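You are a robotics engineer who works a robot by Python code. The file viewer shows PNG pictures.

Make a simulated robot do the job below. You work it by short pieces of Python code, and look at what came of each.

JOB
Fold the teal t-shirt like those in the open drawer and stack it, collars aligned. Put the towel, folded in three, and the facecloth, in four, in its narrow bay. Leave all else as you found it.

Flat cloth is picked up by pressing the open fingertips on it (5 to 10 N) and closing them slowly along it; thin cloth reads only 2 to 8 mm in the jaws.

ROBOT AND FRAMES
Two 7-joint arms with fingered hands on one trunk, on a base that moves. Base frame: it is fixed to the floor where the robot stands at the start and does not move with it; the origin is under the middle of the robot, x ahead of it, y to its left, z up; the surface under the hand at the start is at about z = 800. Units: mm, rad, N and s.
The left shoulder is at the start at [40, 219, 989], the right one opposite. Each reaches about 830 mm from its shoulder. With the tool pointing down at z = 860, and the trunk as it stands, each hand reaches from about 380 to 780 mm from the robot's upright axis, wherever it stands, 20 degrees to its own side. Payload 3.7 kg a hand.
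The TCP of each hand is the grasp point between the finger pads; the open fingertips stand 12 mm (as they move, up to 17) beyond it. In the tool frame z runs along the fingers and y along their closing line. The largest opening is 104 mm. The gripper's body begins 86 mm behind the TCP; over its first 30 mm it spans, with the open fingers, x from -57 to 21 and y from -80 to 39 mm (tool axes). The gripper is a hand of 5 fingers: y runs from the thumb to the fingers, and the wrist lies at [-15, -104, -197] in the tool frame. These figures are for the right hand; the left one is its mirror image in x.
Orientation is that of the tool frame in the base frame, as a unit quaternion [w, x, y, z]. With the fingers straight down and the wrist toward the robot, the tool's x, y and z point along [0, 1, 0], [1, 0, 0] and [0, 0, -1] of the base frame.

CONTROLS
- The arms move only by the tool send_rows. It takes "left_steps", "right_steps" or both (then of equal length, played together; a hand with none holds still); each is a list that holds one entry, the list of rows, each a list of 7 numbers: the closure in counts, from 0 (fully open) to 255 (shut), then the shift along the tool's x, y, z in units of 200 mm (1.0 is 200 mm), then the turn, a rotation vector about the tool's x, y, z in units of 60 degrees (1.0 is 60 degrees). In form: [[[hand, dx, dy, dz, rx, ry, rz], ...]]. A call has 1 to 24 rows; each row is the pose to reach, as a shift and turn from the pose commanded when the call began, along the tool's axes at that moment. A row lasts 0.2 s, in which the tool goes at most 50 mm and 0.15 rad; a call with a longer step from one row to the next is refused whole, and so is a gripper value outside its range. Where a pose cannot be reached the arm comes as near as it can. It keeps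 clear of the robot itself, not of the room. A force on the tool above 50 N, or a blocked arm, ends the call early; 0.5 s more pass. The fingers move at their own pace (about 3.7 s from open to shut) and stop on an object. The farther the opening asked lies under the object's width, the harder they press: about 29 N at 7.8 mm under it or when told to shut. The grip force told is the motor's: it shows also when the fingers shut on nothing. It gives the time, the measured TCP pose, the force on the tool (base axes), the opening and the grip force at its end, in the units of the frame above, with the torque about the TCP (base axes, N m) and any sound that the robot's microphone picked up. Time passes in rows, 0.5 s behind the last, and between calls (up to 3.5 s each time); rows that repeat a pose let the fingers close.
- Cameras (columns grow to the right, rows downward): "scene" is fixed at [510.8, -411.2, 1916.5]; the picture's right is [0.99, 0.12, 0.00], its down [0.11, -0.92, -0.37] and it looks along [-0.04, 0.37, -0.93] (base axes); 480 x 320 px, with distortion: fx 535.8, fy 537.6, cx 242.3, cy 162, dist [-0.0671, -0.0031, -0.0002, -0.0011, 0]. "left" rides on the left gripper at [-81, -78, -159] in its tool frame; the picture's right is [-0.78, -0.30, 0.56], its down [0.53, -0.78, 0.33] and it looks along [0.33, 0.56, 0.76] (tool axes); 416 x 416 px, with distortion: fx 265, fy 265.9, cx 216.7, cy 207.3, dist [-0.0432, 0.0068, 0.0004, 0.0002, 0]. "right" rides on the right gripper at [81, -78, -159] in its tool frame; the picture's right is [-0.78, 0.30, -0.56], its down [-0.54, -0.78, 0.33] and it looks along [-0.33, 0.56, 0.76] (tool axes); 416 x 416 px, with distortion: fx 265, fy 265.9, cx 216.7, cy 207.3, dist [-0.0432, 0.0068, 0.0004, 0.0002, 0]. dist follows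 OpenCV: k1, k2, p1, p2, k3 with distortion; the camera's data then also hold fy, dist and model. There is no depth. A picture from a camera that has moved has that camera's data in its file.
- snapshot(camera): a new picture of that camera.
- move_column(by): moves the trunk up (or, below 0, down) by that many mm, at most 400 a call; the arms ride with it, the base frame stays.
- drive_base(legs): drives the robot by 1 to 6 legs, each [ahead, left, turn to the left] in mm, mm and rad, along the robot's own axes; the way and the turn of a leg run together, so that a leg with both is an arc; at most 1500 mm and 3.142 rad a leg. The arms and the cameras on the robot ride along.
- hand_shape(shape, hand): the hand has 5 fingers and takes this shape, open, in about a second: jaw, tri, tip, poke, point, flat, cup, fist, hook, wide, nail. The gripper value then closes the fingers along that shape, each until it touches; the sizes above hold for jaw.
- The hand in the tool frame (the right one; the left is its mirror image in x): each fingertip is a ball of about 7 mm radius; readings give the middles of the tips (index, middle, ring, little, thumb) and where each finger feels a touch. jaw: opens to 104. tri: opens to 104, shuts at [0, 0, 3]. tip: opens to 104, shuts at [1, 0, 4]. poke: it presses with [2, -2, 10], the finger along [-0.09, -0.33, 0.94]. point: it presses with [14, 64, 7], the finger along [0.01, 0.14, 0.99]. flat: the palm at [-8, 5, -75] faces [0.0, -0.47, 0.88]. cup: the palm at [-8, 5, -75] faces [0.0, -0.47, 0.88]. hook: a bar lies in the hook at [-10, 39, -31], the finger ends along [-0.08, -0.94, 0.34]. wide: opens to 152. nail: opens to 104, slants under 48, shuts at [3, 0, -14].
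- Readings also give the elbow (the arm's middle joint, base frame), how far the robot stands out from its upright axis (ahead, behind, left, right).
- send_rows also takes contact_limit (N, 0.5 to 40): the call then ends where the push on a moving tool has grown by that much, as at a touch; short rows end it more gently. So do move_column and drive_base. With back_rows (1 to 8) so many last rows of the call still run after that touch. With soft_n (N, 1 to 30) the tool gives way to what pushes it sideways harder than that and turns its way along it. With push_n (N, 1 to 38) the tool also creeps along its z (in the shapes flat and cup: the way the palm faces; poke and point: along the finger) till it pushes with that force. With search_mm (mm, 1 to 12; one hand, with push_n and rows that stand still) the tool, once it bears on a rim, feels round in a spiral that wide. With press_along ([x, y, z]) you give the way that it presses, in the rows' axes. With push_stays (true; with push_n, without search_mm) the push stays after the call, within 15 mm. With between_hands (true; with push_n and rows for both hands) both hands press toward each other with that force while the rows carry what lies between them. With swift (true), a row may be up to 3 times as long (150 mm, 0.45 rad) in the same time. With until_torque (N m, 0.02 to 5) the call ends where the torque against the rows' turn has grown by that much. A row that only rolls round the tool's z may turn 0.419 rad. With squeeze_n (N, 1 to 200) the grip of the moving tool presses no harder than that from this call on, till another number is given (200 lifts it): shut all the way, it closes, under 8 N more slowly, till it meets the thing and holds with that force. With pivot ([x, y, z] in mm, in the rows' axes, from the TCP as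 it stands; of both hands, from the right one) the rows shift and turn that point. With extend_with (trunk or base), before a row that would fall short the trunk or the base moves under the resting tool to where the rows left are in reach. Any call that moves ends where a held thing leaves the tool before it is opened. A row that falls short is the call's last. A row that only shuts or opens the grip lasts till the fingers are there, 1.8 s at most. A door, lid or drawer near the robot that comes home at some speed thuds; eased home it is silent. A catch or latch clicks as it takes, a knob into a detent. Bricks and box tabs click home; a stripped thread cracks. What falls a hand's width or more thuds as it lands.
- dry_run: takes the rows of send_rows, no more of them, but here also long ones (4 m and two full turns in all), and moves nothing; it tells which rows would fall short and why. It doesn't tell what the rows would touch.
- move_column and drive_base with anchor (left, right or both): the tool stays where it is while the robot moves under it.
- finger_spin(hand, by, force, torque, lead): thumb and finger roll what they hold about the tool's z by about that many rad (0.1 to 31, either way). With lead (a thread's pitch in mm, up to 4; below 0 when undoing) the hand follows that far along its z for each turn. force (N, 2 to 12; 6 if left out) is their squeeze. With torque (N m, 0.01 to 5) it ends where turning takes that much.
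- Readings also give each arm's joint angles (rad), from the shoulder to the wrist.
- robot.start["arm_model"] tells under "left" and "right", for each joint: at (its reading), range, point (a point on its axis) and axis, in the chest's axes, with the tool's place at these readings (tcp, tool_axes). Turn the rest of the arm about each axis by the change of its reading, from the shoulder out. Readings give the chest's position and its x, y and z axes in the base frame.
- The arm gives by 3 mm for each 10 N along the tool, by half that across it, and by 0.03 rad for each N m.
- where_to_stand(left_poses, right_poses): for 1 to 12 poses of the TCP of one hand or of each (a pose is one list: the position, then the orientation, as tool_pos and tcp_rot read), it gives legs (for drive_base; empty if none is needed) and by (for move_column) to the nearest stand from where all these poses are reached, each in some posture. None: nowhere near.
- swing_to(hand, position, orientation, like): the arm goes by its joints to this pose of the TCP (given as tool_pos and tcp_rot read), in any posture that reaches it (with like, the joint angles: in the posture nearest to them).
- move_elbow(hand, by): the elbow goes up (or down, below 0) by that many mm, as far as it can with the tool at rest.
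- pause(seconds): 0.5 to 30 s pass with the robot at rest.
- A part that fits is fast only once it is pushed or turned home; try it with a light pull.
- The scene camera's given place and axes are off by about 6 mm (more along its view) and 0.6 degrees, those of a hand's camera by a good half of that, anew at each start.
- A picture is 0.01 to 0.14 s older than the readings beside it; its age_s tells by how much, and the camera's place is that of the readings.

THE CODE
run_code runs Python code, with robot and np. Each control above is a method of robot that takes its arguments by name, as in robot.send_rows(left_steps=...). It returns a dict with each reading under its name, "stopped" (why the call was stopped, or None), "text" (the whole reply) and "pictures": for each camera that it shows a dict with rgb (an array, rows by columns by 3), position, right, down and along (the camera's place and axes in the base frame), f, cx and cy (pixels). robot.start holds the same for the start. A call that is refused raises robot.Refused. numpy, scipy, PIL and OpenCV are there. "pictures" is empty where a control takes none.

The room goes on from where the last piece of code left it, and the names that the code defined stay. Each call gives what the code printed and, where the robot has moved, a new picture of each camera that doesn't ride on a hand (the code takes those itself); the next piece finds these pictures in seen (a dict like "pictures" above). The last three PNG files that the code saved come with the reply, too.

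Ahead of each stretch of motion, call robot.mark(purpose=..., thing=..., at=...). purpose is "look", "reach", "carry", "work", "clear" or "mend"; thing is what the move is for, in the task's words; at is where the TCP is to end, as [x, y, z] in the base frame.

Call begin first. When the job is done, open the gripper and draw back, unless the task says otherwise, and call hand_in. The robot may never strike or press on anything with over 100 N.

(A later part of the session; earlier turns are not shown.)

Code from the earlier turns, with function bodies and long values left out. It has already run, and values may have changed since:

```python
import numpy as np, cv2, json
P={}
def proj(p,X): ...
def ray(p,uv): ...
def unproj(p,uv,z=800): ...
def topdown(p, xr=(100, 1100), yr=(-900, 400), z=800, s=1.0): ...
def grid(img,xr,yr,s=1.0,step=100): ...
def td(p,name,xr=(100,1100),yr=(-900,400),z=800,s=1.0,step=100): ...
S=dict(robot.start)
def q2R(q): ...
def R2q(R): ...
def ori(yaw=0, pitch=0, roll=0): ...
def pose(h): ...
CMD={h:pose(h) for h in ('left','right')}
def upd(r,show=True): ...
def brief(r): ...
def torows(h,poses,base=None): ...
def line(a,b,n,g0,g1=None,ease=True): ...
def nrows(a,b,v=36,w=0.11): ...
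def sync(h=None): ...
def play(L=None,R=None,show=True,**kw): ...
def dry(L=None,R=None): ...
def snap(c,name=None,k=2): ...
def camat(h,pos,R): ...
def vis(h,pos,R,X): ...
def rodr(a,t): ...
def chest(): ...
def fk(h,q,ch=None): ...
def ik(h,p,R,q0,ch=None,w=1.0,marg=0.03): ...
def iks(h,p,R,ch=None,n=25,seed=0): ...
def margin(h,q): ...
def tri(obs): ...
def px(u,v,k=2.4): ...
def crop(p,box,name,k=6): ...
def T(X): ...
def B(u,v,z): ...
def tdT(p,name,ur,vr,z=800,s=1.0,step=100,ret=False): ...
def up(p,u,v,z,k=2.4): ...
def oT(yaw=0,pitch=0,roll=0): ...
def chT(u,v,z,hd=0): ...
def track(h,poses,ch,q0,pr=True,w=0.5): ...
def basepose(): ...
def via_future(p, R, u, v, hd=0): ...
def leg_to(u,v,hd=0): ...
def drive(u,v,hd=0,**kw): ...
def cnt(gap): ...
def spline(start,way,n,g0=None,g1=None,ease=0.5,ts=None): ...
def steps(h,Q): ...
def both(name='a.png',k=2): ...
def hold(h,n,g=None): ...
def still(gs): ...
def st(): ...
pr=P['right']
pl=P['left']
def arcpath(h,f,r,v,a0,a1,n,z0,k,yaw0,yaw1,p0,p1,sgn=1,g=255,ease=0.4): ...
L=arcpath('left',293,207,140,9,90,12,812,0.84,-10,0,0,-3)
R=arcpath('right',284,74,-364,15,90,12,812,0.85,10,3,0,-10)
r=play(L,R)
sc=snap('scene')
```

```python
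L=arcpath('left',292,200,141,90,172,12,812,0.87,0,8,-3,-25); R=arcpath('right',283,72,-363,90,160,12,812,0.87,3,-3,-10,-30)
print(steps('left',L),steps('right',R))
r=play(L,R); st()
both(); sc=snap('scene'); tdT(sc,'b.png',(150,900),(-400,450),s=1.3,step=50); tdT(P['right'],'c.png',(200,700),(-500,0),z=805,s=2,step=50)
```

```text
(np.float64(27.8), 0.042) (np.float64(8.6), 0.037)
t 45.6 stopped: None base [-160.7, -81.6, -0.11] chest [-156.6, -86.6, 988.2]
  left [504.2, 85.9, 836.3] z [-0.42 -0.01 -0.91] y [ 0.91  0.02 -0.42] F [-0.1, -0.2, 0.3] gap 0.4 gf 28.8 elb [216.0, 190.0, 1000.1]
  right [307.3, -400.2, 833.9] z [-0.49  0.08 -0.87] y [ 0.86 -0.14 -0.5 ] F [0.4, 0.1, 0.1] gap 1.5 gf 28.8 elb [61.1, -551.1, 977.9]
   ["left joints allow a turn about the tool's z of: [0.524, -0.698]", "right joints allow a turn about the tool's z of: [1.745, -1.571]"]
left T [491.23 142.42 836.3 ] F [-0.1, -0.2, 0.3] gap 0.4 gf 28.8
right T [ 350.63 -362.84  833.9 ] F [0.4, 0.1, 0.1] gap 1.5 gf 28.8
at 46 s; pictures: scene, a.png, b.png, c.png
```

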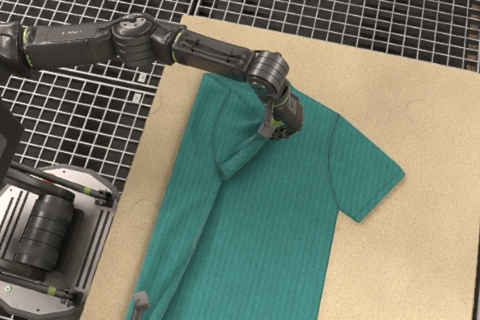

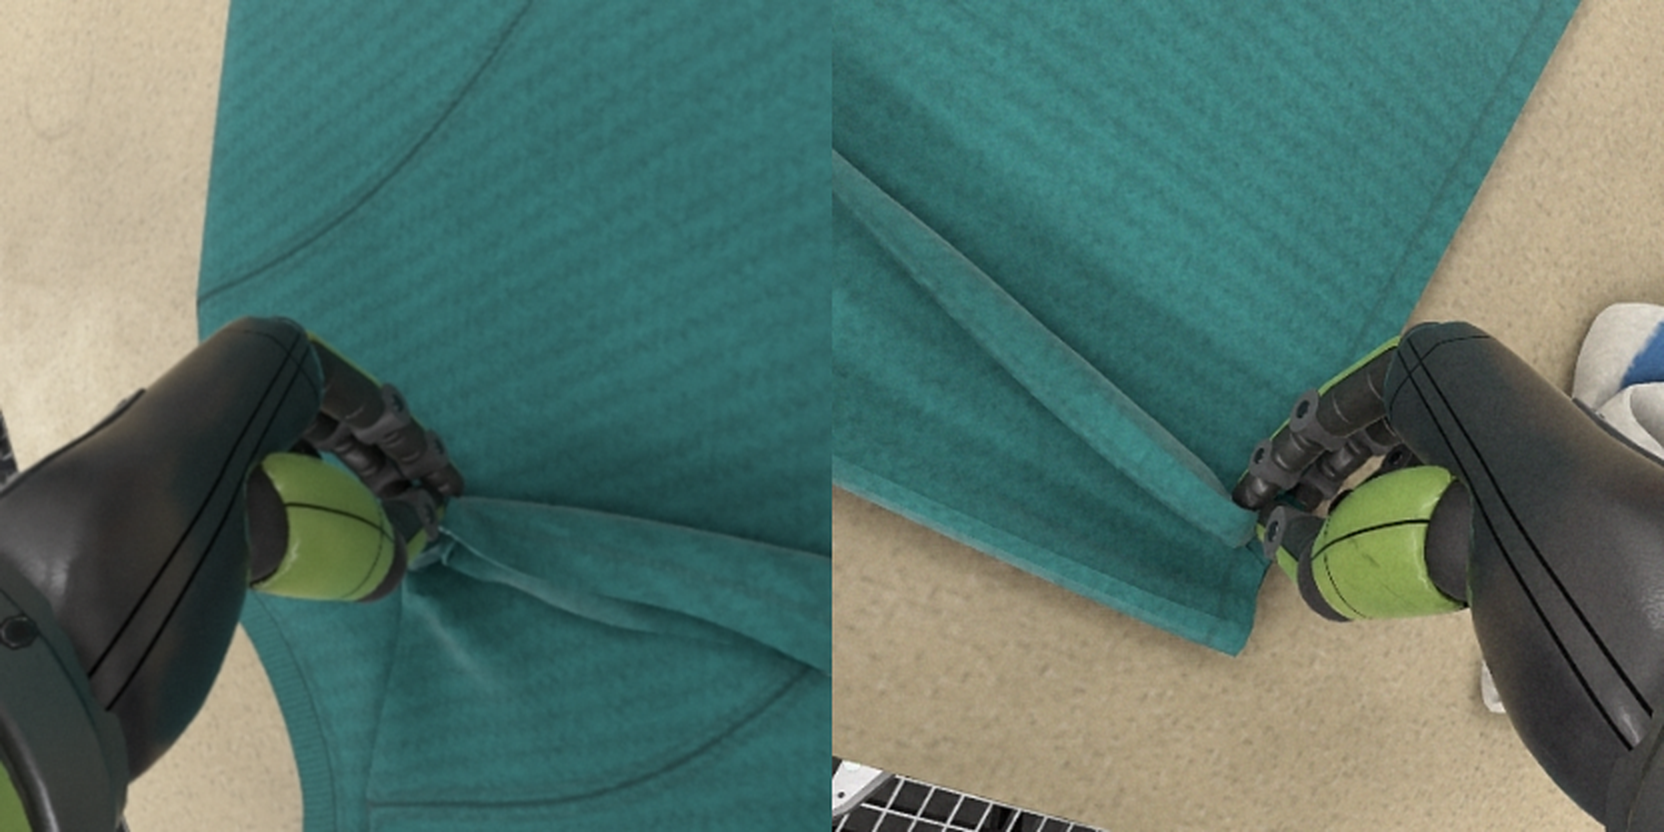

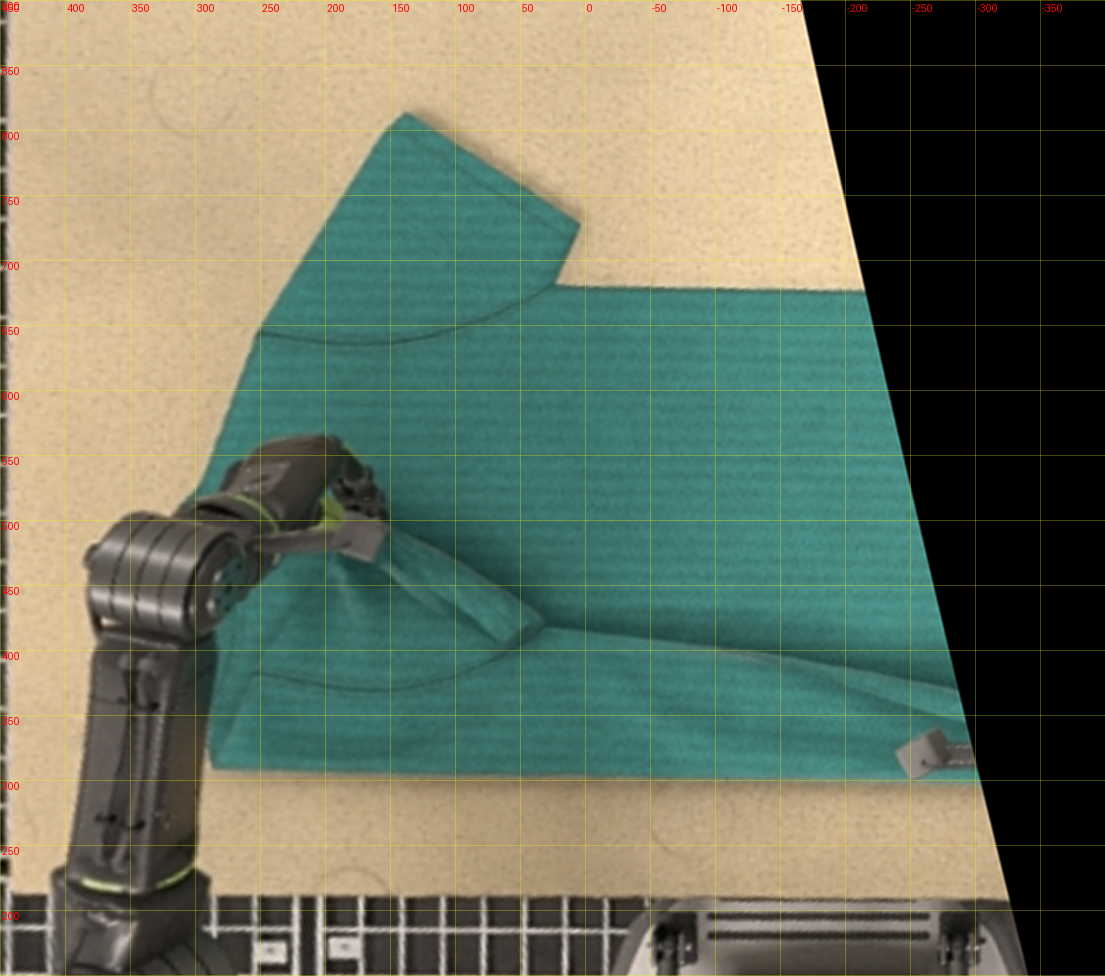

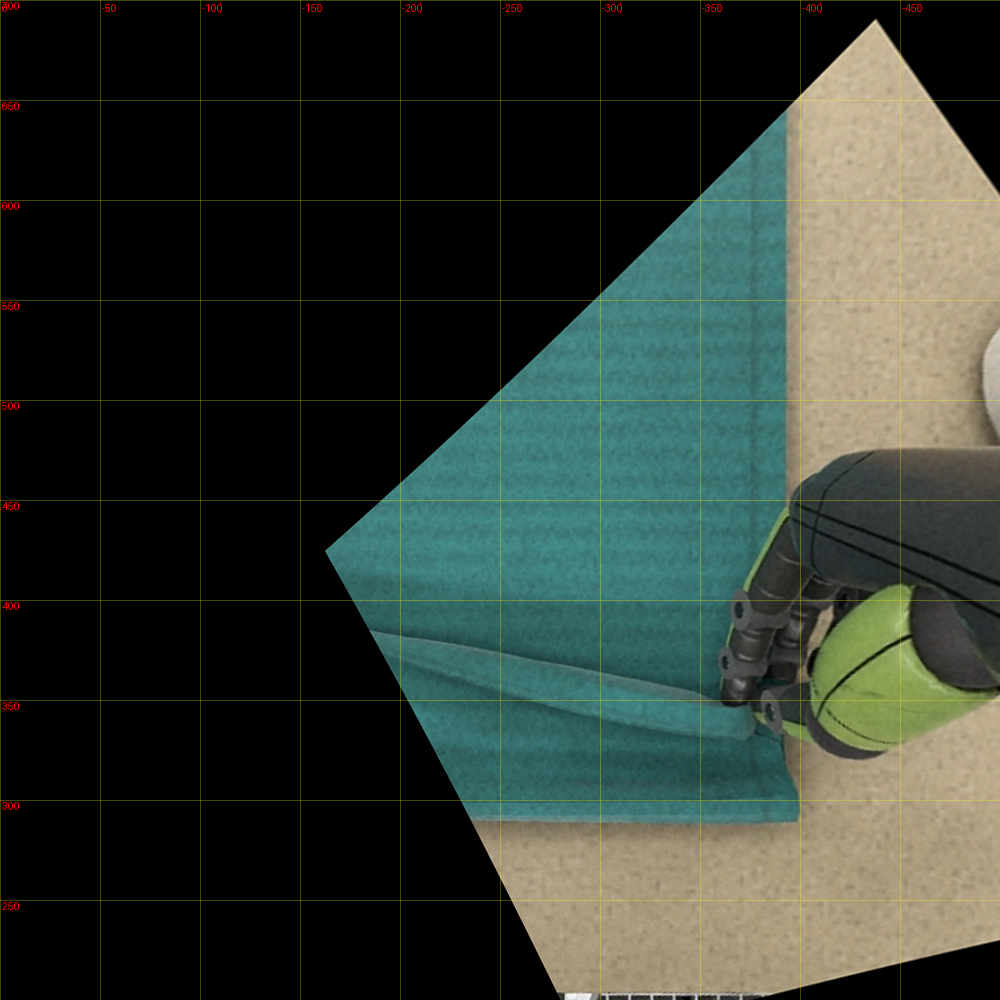

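```python
robot.mark(purpose='clear',thing='near side of the teal t-shirt',at=[float(x) for x in B(495,142,830)])
L=line(CMD['left'],(B(492,142,830),oT(8,-22)),5,240,cnt(26)); R=line(CMD['right'],(B(350,-363,830),oT(-3,-26)),5,240,cnt(26))
r=play(L,R); st()
both(); sc=snap('scene'); tdT(sc,'b.png',(150,900),(-400,450),s=1.3,step=50)
```

```text
t 47.5 stopped: None base [-160.7, -81.6, -0.11] chest [-156.7, -86.5, 988.2]
  left [504.3, 85.7, 830.5] z [-0.37 -0.01 -0.93] y [ 0.93  0.03 -0.37] F [-0.2, 0.2, 0.0] gap 25.6 gf 0.0 elb [212.0, 207.0, 991.0]
  right [306.6, -400.5, 830.1] z [-0.44  0.07 -0.9 ] y [ 0.89 -0.15 -0.44] F [0.4, -0.1, 0.1] gap 25.3 gf 0.0 elb [53.1, -558.0, 975.0]
   ["left joints allow a turn about the tool's z of: [0.698, -0.698]", "right joints allow a turn about the tool's z of: [1.745, -1.745]"]
left T [491.36 142.24 830.5 ] F [-0.2, 0.2, 0.0] gap 25.6 gf 0.0
right T [ 349.97 -363.22  830.1 ] F [0.4, -0.1, 0.1] gap 25.3 gf 0.0
at 47 s; pictures: scene, a.png, b.png
```

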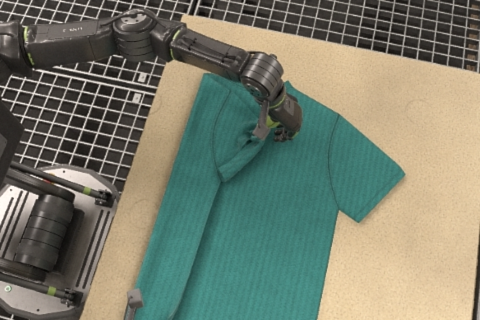

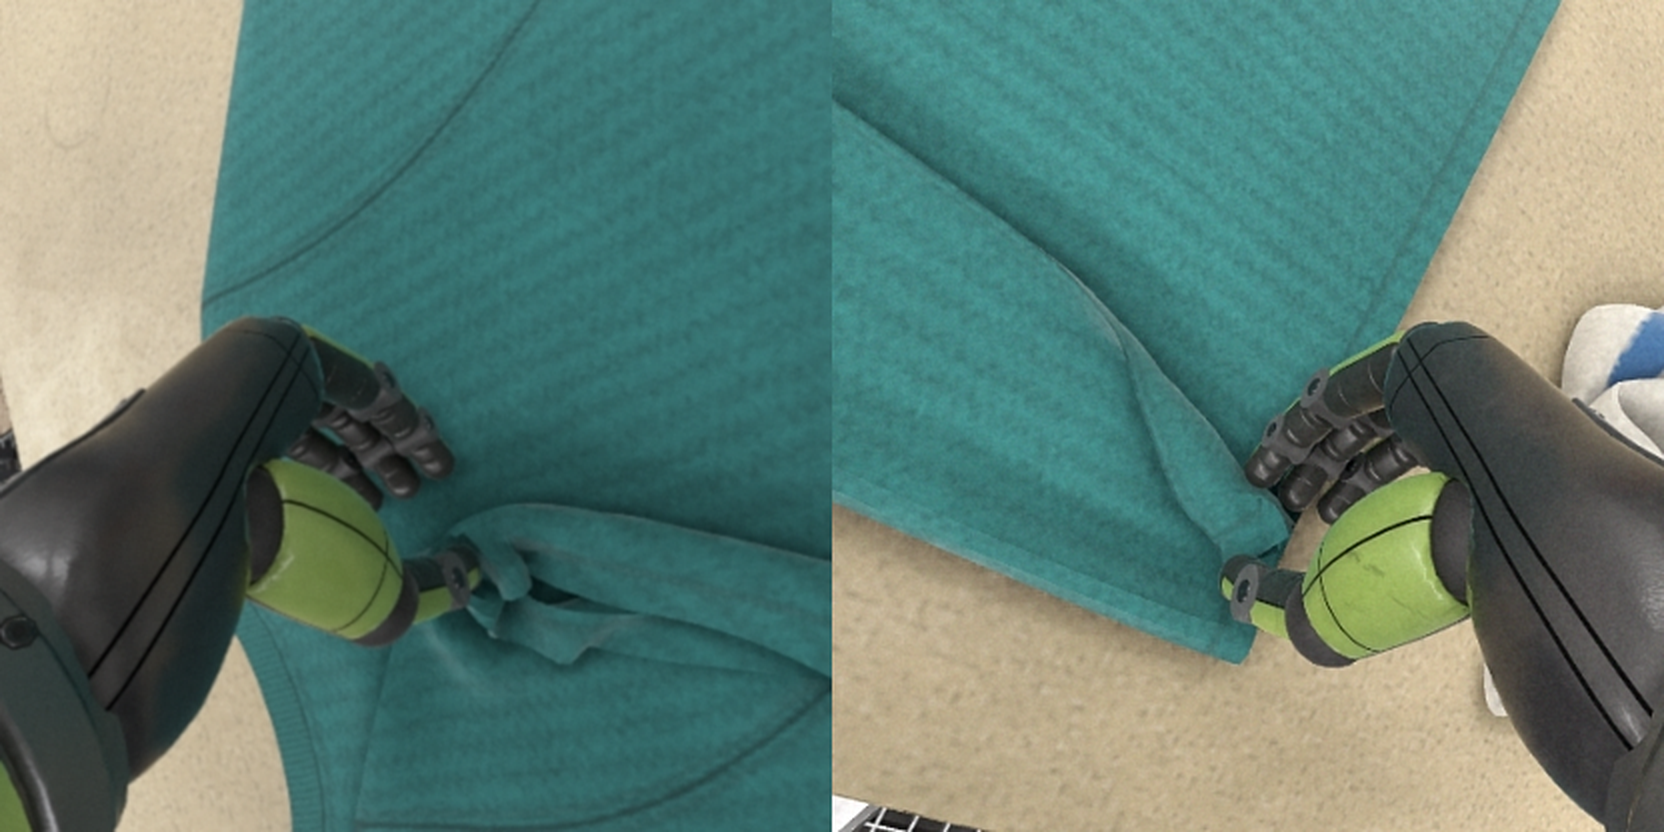

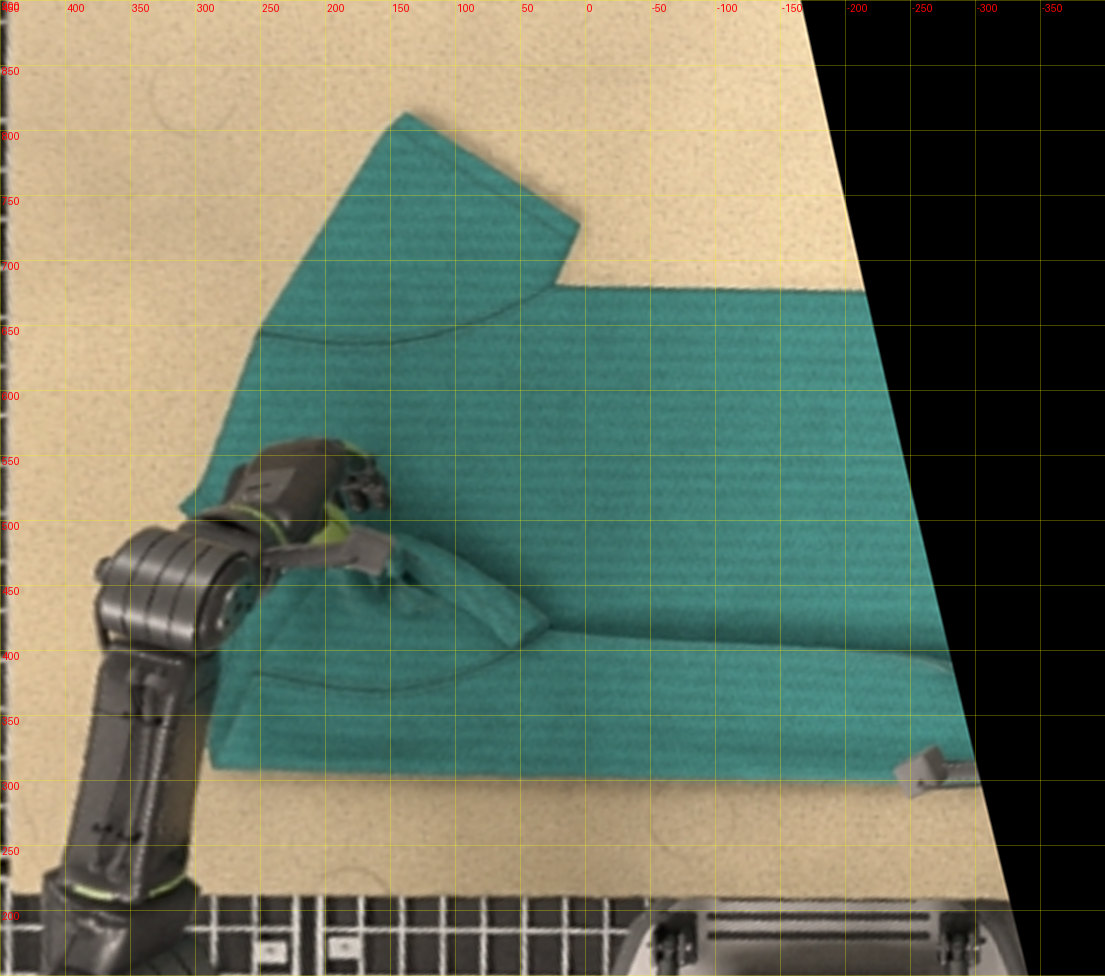

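```python
robot.mark(purpose='work',thing='teal t-shirt: brush the cuff and hem corner flat',at=[float(x) for x in B(580,100,880)])
g=cnt(26)
L=spline(CMD['left'],[(B(468,146,834),oT(0,-8)),(B(468,144,823),oT(-8,6)),(B(555,104,823),oT(-12,8)),(B(590,100,875),oT(-5,8))],20,g,ts=[0,0.18,0.32,0.8,1],ease=0.2)
R=spline(CMD['right'],[(B(340,-368,830),oT(-3,-8)),(B(342,-372,821),oT(-3,6)),(B(420,-378,821),oT(-3,8)),(B(470,-372,875),oT(-3,5))],20,g,ts=[0,0.18,0.32,0.8,1],ease=0.2)
print(steps('left',L),steps('right',R))
r=play(L,R); st()
both(); sc=snap('scene'); tdT(sc,'b.png',(150,900),(-400,450),s=1.3,step=50); tdT(P['right'],'c.png',(250,750),(-500,0),z=805,s=2,step=50)
```

```text
(np.float64(17.0), 0.104) (np.float64(19.6), 0.091)
t 52.1 stopped: None base [-160.7, -81.6, -0.11] chest [-156.5, -86.7, 988.0]
  left [596.8, 31.4, 874.5] z [ 0.13 -0.02 -0.99] y [ 0.97 -0.2   0.13] F [-0.2, -0.1, 0.0] gap 25.9 gf 0.0 elb [214.0, 198.1, 985.0]
  right [424.7, -423.2, 874.6] z [ 0.08 -0.01 -1.  ] y [ 0.98 -0.17  0.08] F [0.2, 0.0, 0.2] gap 25.3 gf 0.0 elb [56.1, -555.1, 978.1]
   ["left joints allow a turn about the tool's z of: [0.524, -1.047]", "right joints allow a turn about the tool's z of: [1.92, -1.571]"]
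left T [589.41  98.76 874.5 ] F [-0.2, -0.1, 0.0] gap 25.9 gf 0.0
right T [ 469.88 -372.4   874.6 ] F [0.2, 0.0, 0.2] gap 25.3 gf 0.0
at 52 s; pictures: scene, a.png, b.png, c.png
```

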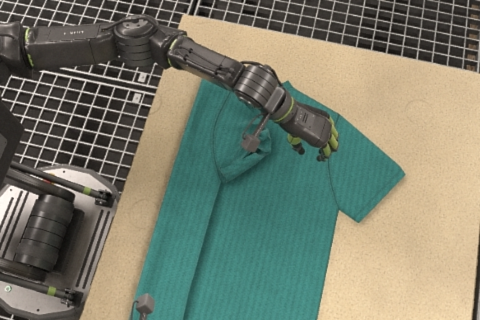

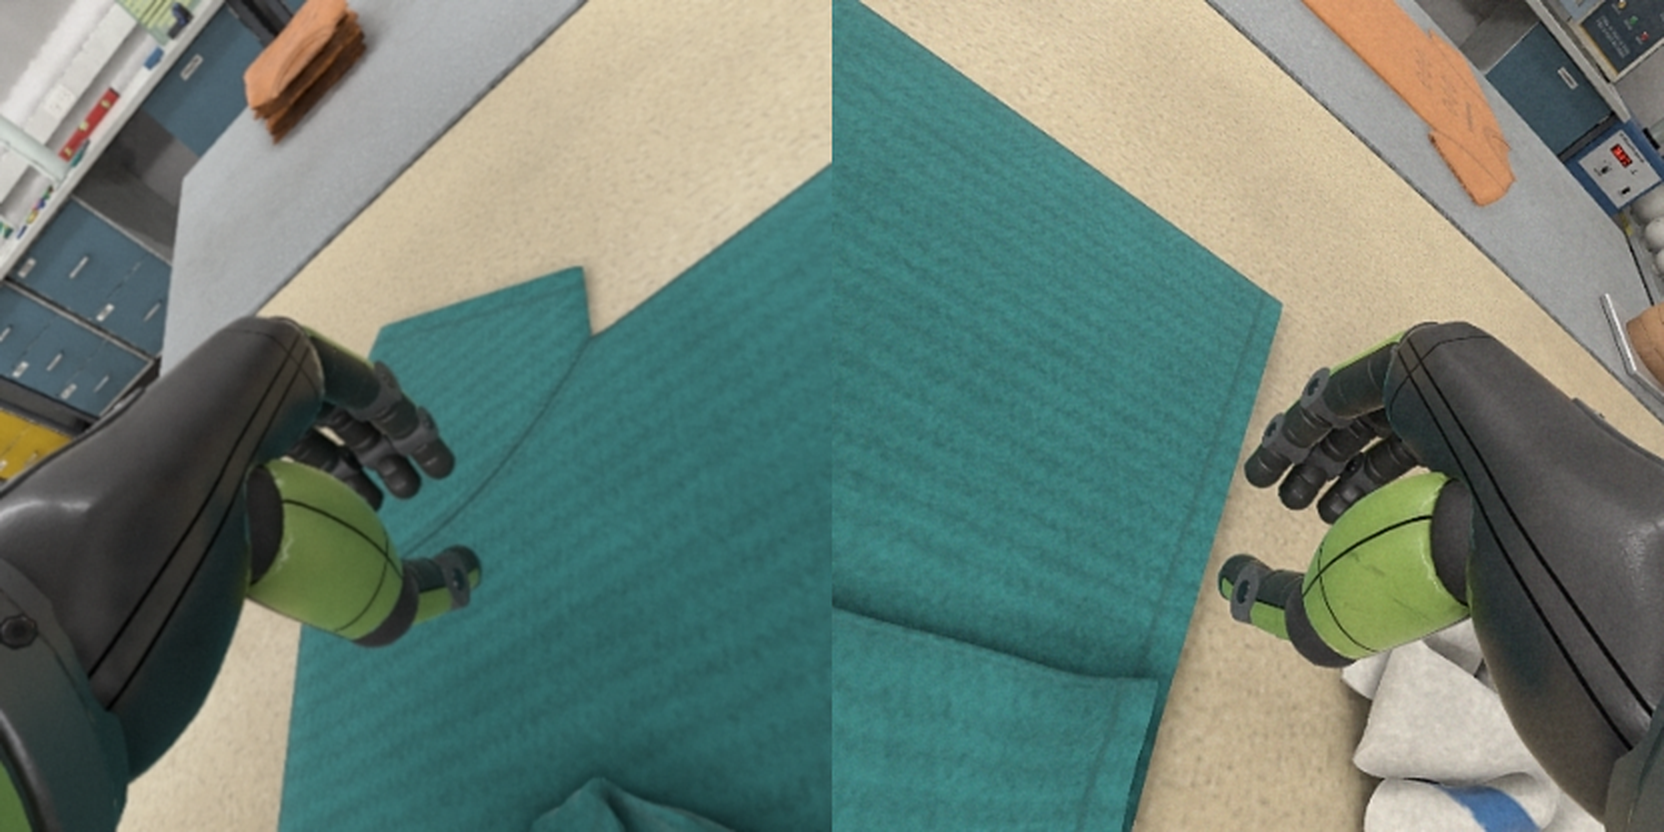

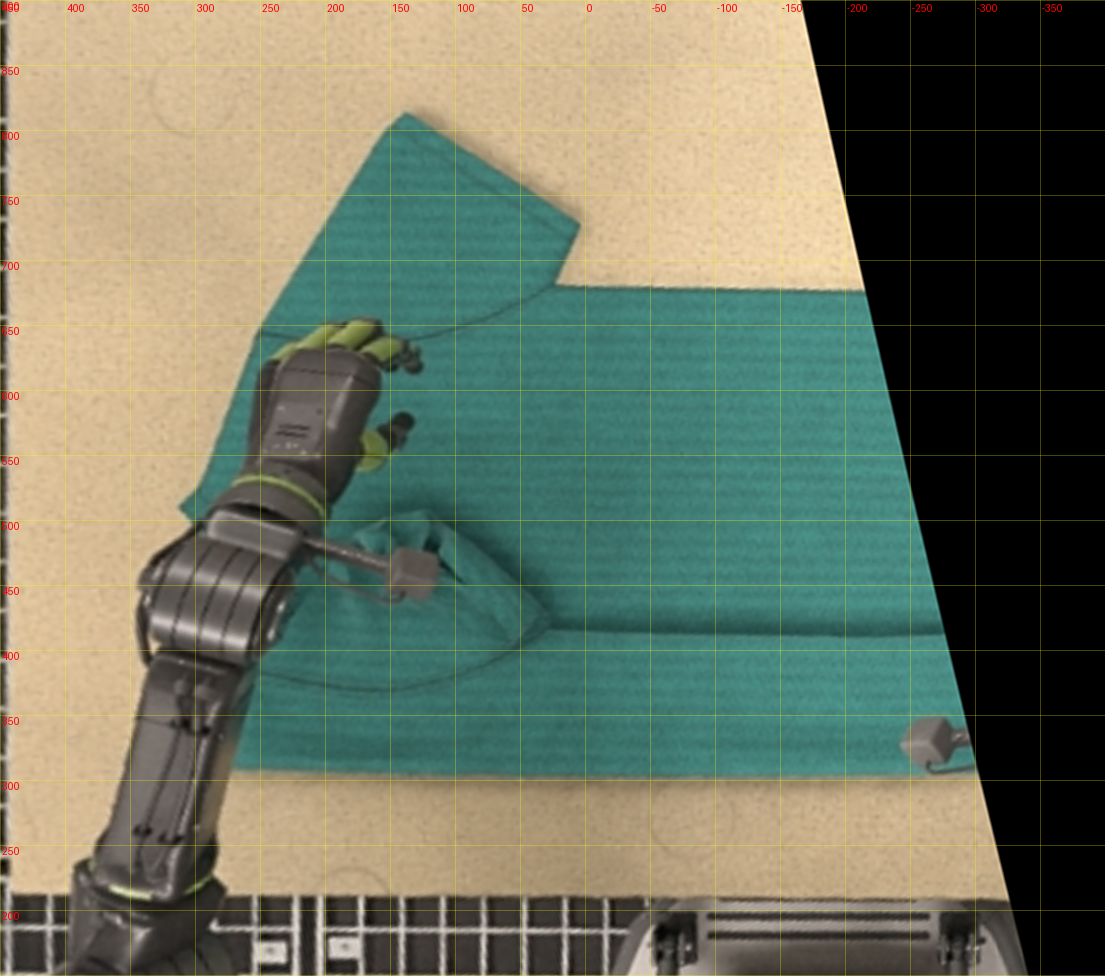

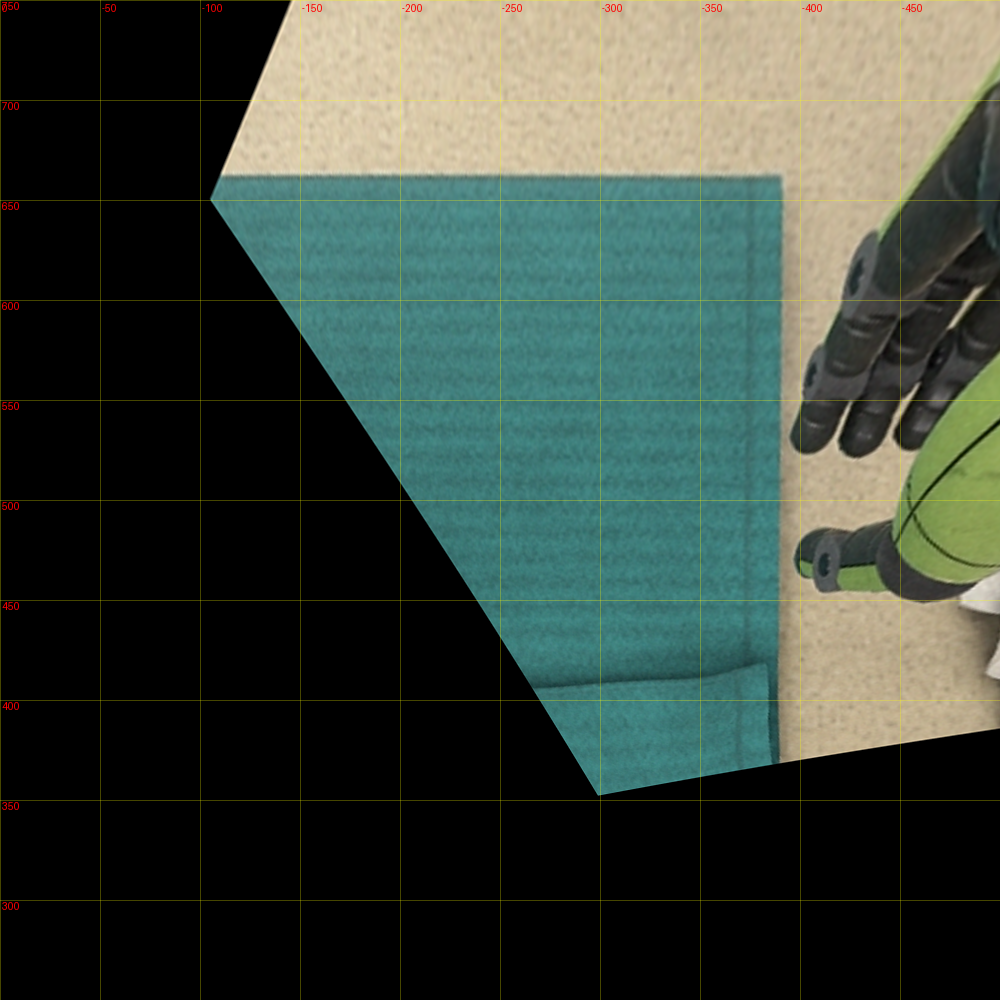

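```python
robot.mark(purpose='mend',thing='doubled-back near cuff of the teal t-shirt',at=[float(x) for x in B(440,130,880)])
PLa=P['left']; SCa=sc
L=line(CMD['left'],(B(440,130,880),oT(-20,4)),7,g)
r=play(L); PLb=snap('left','a.png',2.4); sc=snap('scene'); tdT(PLb,'b.png',(330,620),(-30,260),z=812,s=3.4,step=50)
```

```text
t 53.9 stopped: None base [-160.7, -81.6, -0.11] chest [-157.3, -85.8, 988.1]
  left [451.8, 80.0, 879.0] z [ 0.07 -0.03 -1.  ] y [ 0.89 -0.44  0.08] F [0.2, 0.2, 0.0] gap 25.9 gf 0.0 elb [148.0, 331.0, 964.0]
  right [424.6, -422.7, 874.6] z [ 0.08 -0.01 -1.  ] y [ 0.98 -0.17  0.08] F [0.2, -0.1, 0.3] gap 25.3 gf 0.2 elb [56.0, -555.0, 977.0]
   ["left joints allow a turn about the tool's z of: [1.571, -2.618]"]
at 54 s; pictures: scene, a.png, b.png
```

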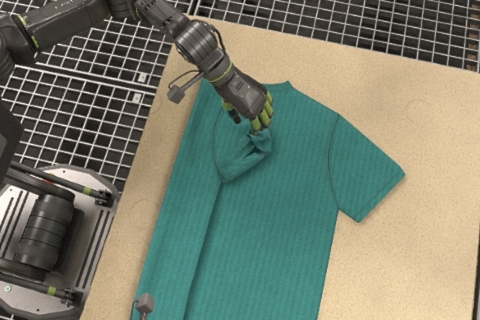

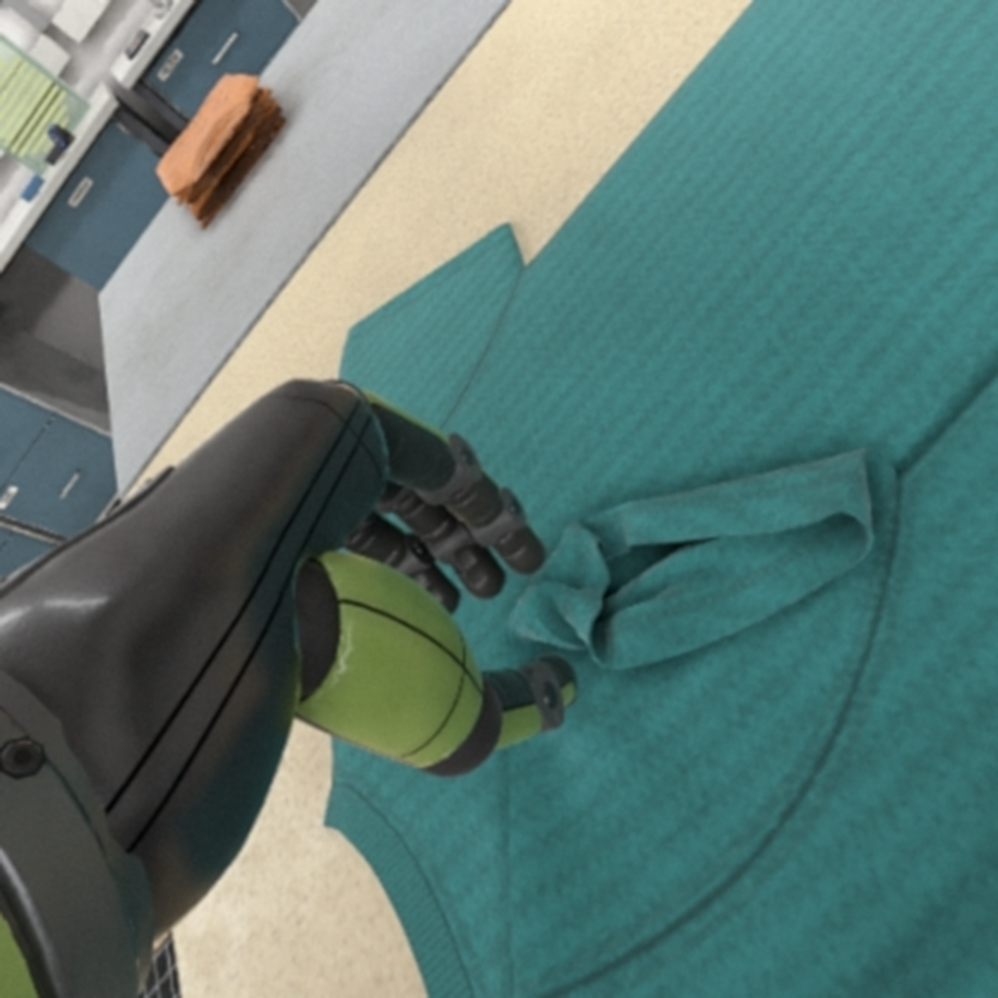

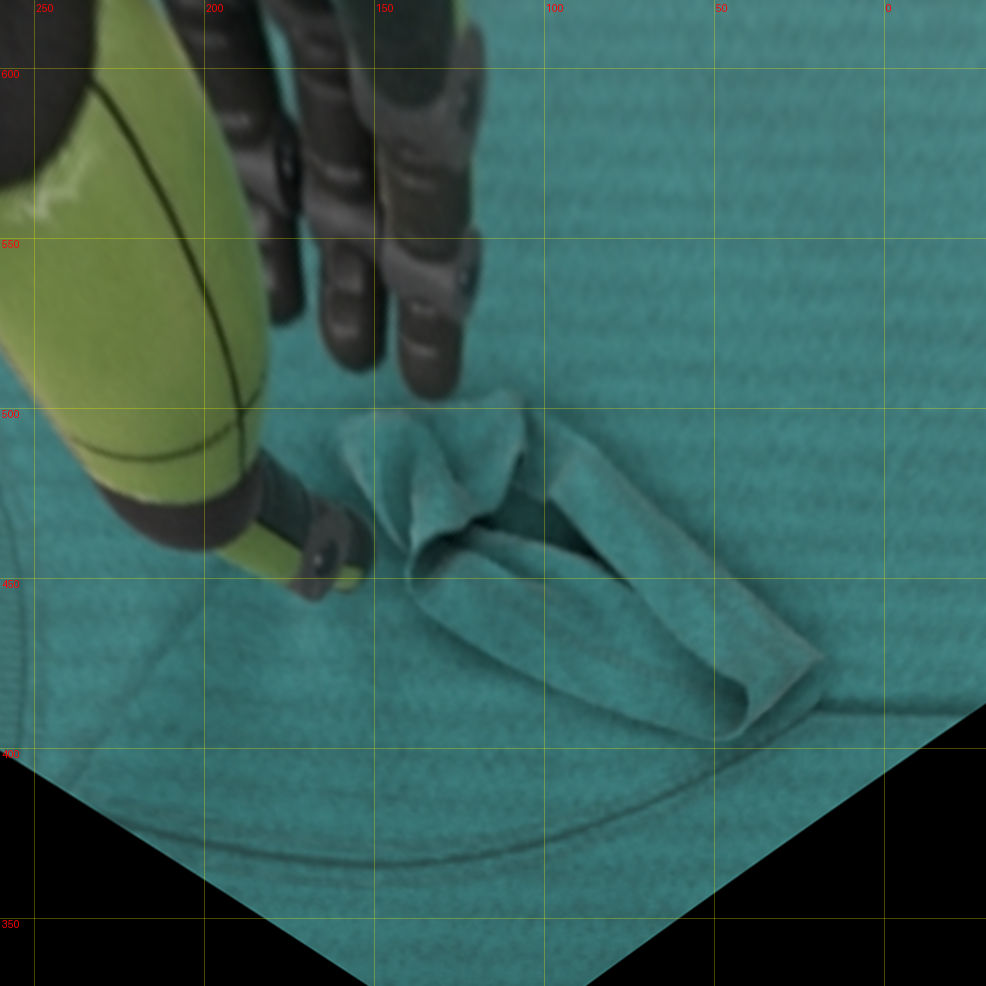

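```python
def at_tip(tip,R,off): return np.array(tip,float)-R.apply(off)
Ro=oT(-36,24); off=np.array([0,-20,2.5])
d=np.array([np.cos(np.radians(-36)),np.sin(np.radians(-36))]); c=np.array([428,98])
def thumb(s,z): return at_tip(B(*(c+d*s),z),Ro,off)
L=spline(CMD['left'],[(thumb(-24,835),Ro),(thumb(-22,812),Ro),(thumb(92,812),Ro),(thumb(125,865),oT(-25,15))],22,g,ts=[0,0.2,0.32,0.85,1],ease=0.2)
print(steps('left',L)); dry(L)
```

```text
(np.float64(20.0), 0.095)
every row is in reach
left fingertips at the last pose, as now bent (base frame): [[556.0, -63.0, 877.0], [564.0, -49.0, 877.0], [573.0, -34.0, 881.0], [579.0, -20.0, 893.0], [525.0, -37.0, 867.0]]
at 54 s; pictures: scene
```

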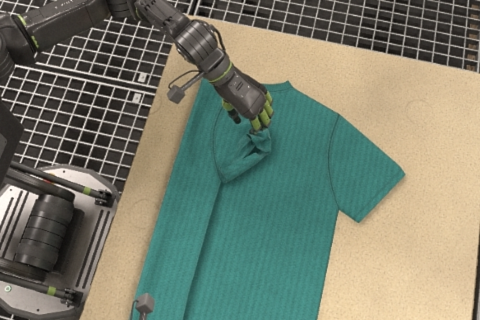

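```python
r=play(L); st(); snap('left','a.png',2); sc=snap('scene'); tdT(sc,'b.png',(250,700),(-100,350),s=2.2,step=50)
```

```text
t 58.9 stopped: None base [-160.7, -81.6, -0.11] chest [-156.7, -86.6, 989.0]
  left [540.8, -48.2, 876.0] z [ 0.22 -0.14 -0.97] y [ 0.83 -0.5   0.26] F [-0.1, 0.0, 0.0] gap 25.9 gf 0.0 elb [204.0, 229.0, 958.9]
  right [424.6, -423.2, 874.3] z [ 0.08 -0.01 -1.  ] y [ 0.98 -0.17  0.08] F [0.3, 0.0, 0.0] gap 25.3 gf 0.0 elb [56.0, -556.2, 977.9]
   ["left joints allow a turn about the tool's z of: [0.873, -1.745]"]
left T [542.78  13.33 876.  ] F [-0.1, 0.0, 0.0] gap 25.9 gf 0.0
right T [ 469.78 -372.41  874.3 ] F [0.3, 0.0, 0.0] gap 25.3 gf 0.0
at 59 s; pictures: scene, a.png, b.png
```

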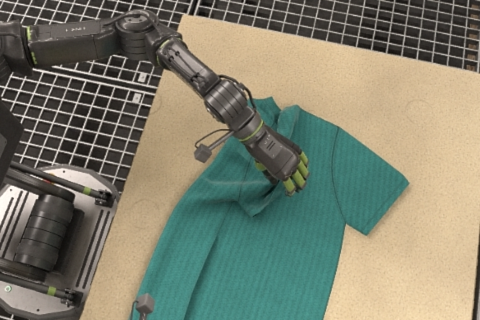

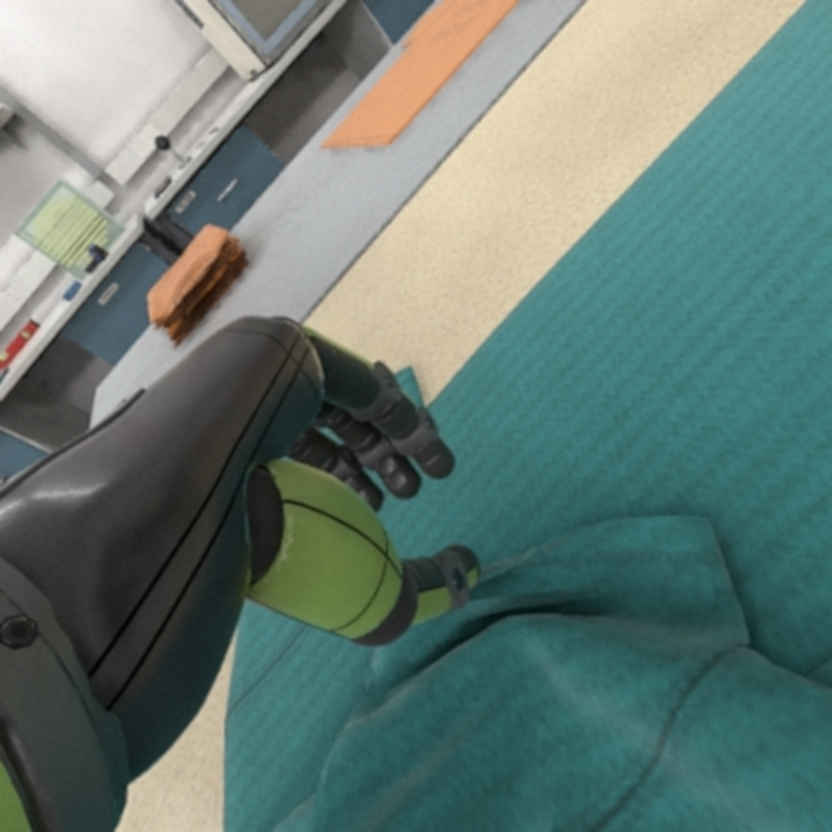

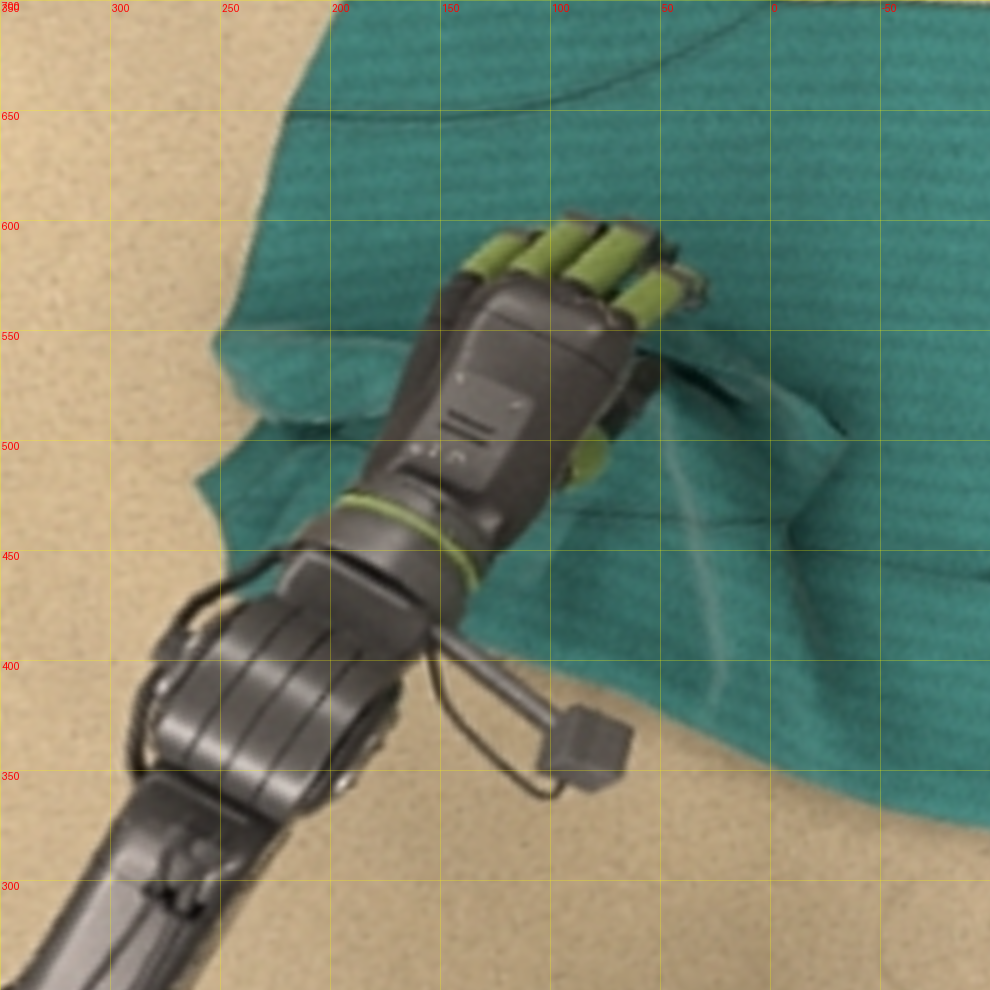

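```python
robot.mark(purpose='mend',thing='near shoulder of the teal t-shirt, dragged out of place',at=[float(x) for x in B(380,230,920)])
L=line(CMD['left'],(B(380,230,920),oT(-36,0)),9,g)
r=play(L); PLb=snap('left','a.png',2.4); sc=snap('scene'); tdT(sc,'b.png',(200,900),(-350,400),s=1.4,step=50); tdT(PLb,'c.png',(250,750),(-150,350),z=805,s=2,step=50)
```

```text
t 61.8 stopped: None base [-160.7, -81.6, -0.11] chest [-157.2, -85.7, 989.4]
  left [404.6, 186.6, 919.4] z [ 0.    0.01 -1.  ] y [ 0.73 -0.68 -0.  ] F [0.0, 0.1, 0.2] gap 25.9 gf 0.0 elb [99.8, 378.0, 982.1]
  right [424.7, -422.2, 875.0] z [ 0.09 -0.01 -1.  ] y [ 0.98 -0.17  0.09] F [0.3, -0.1, 0.3] gap 25.3 gf 0.0 elb [55.9, -554.9, 978.0]
   ["left joints allow a turn about the tool's z of: [1.222, -2.967]"]
at 62 s; pictures: scene, a.png, b.png, c.png
```

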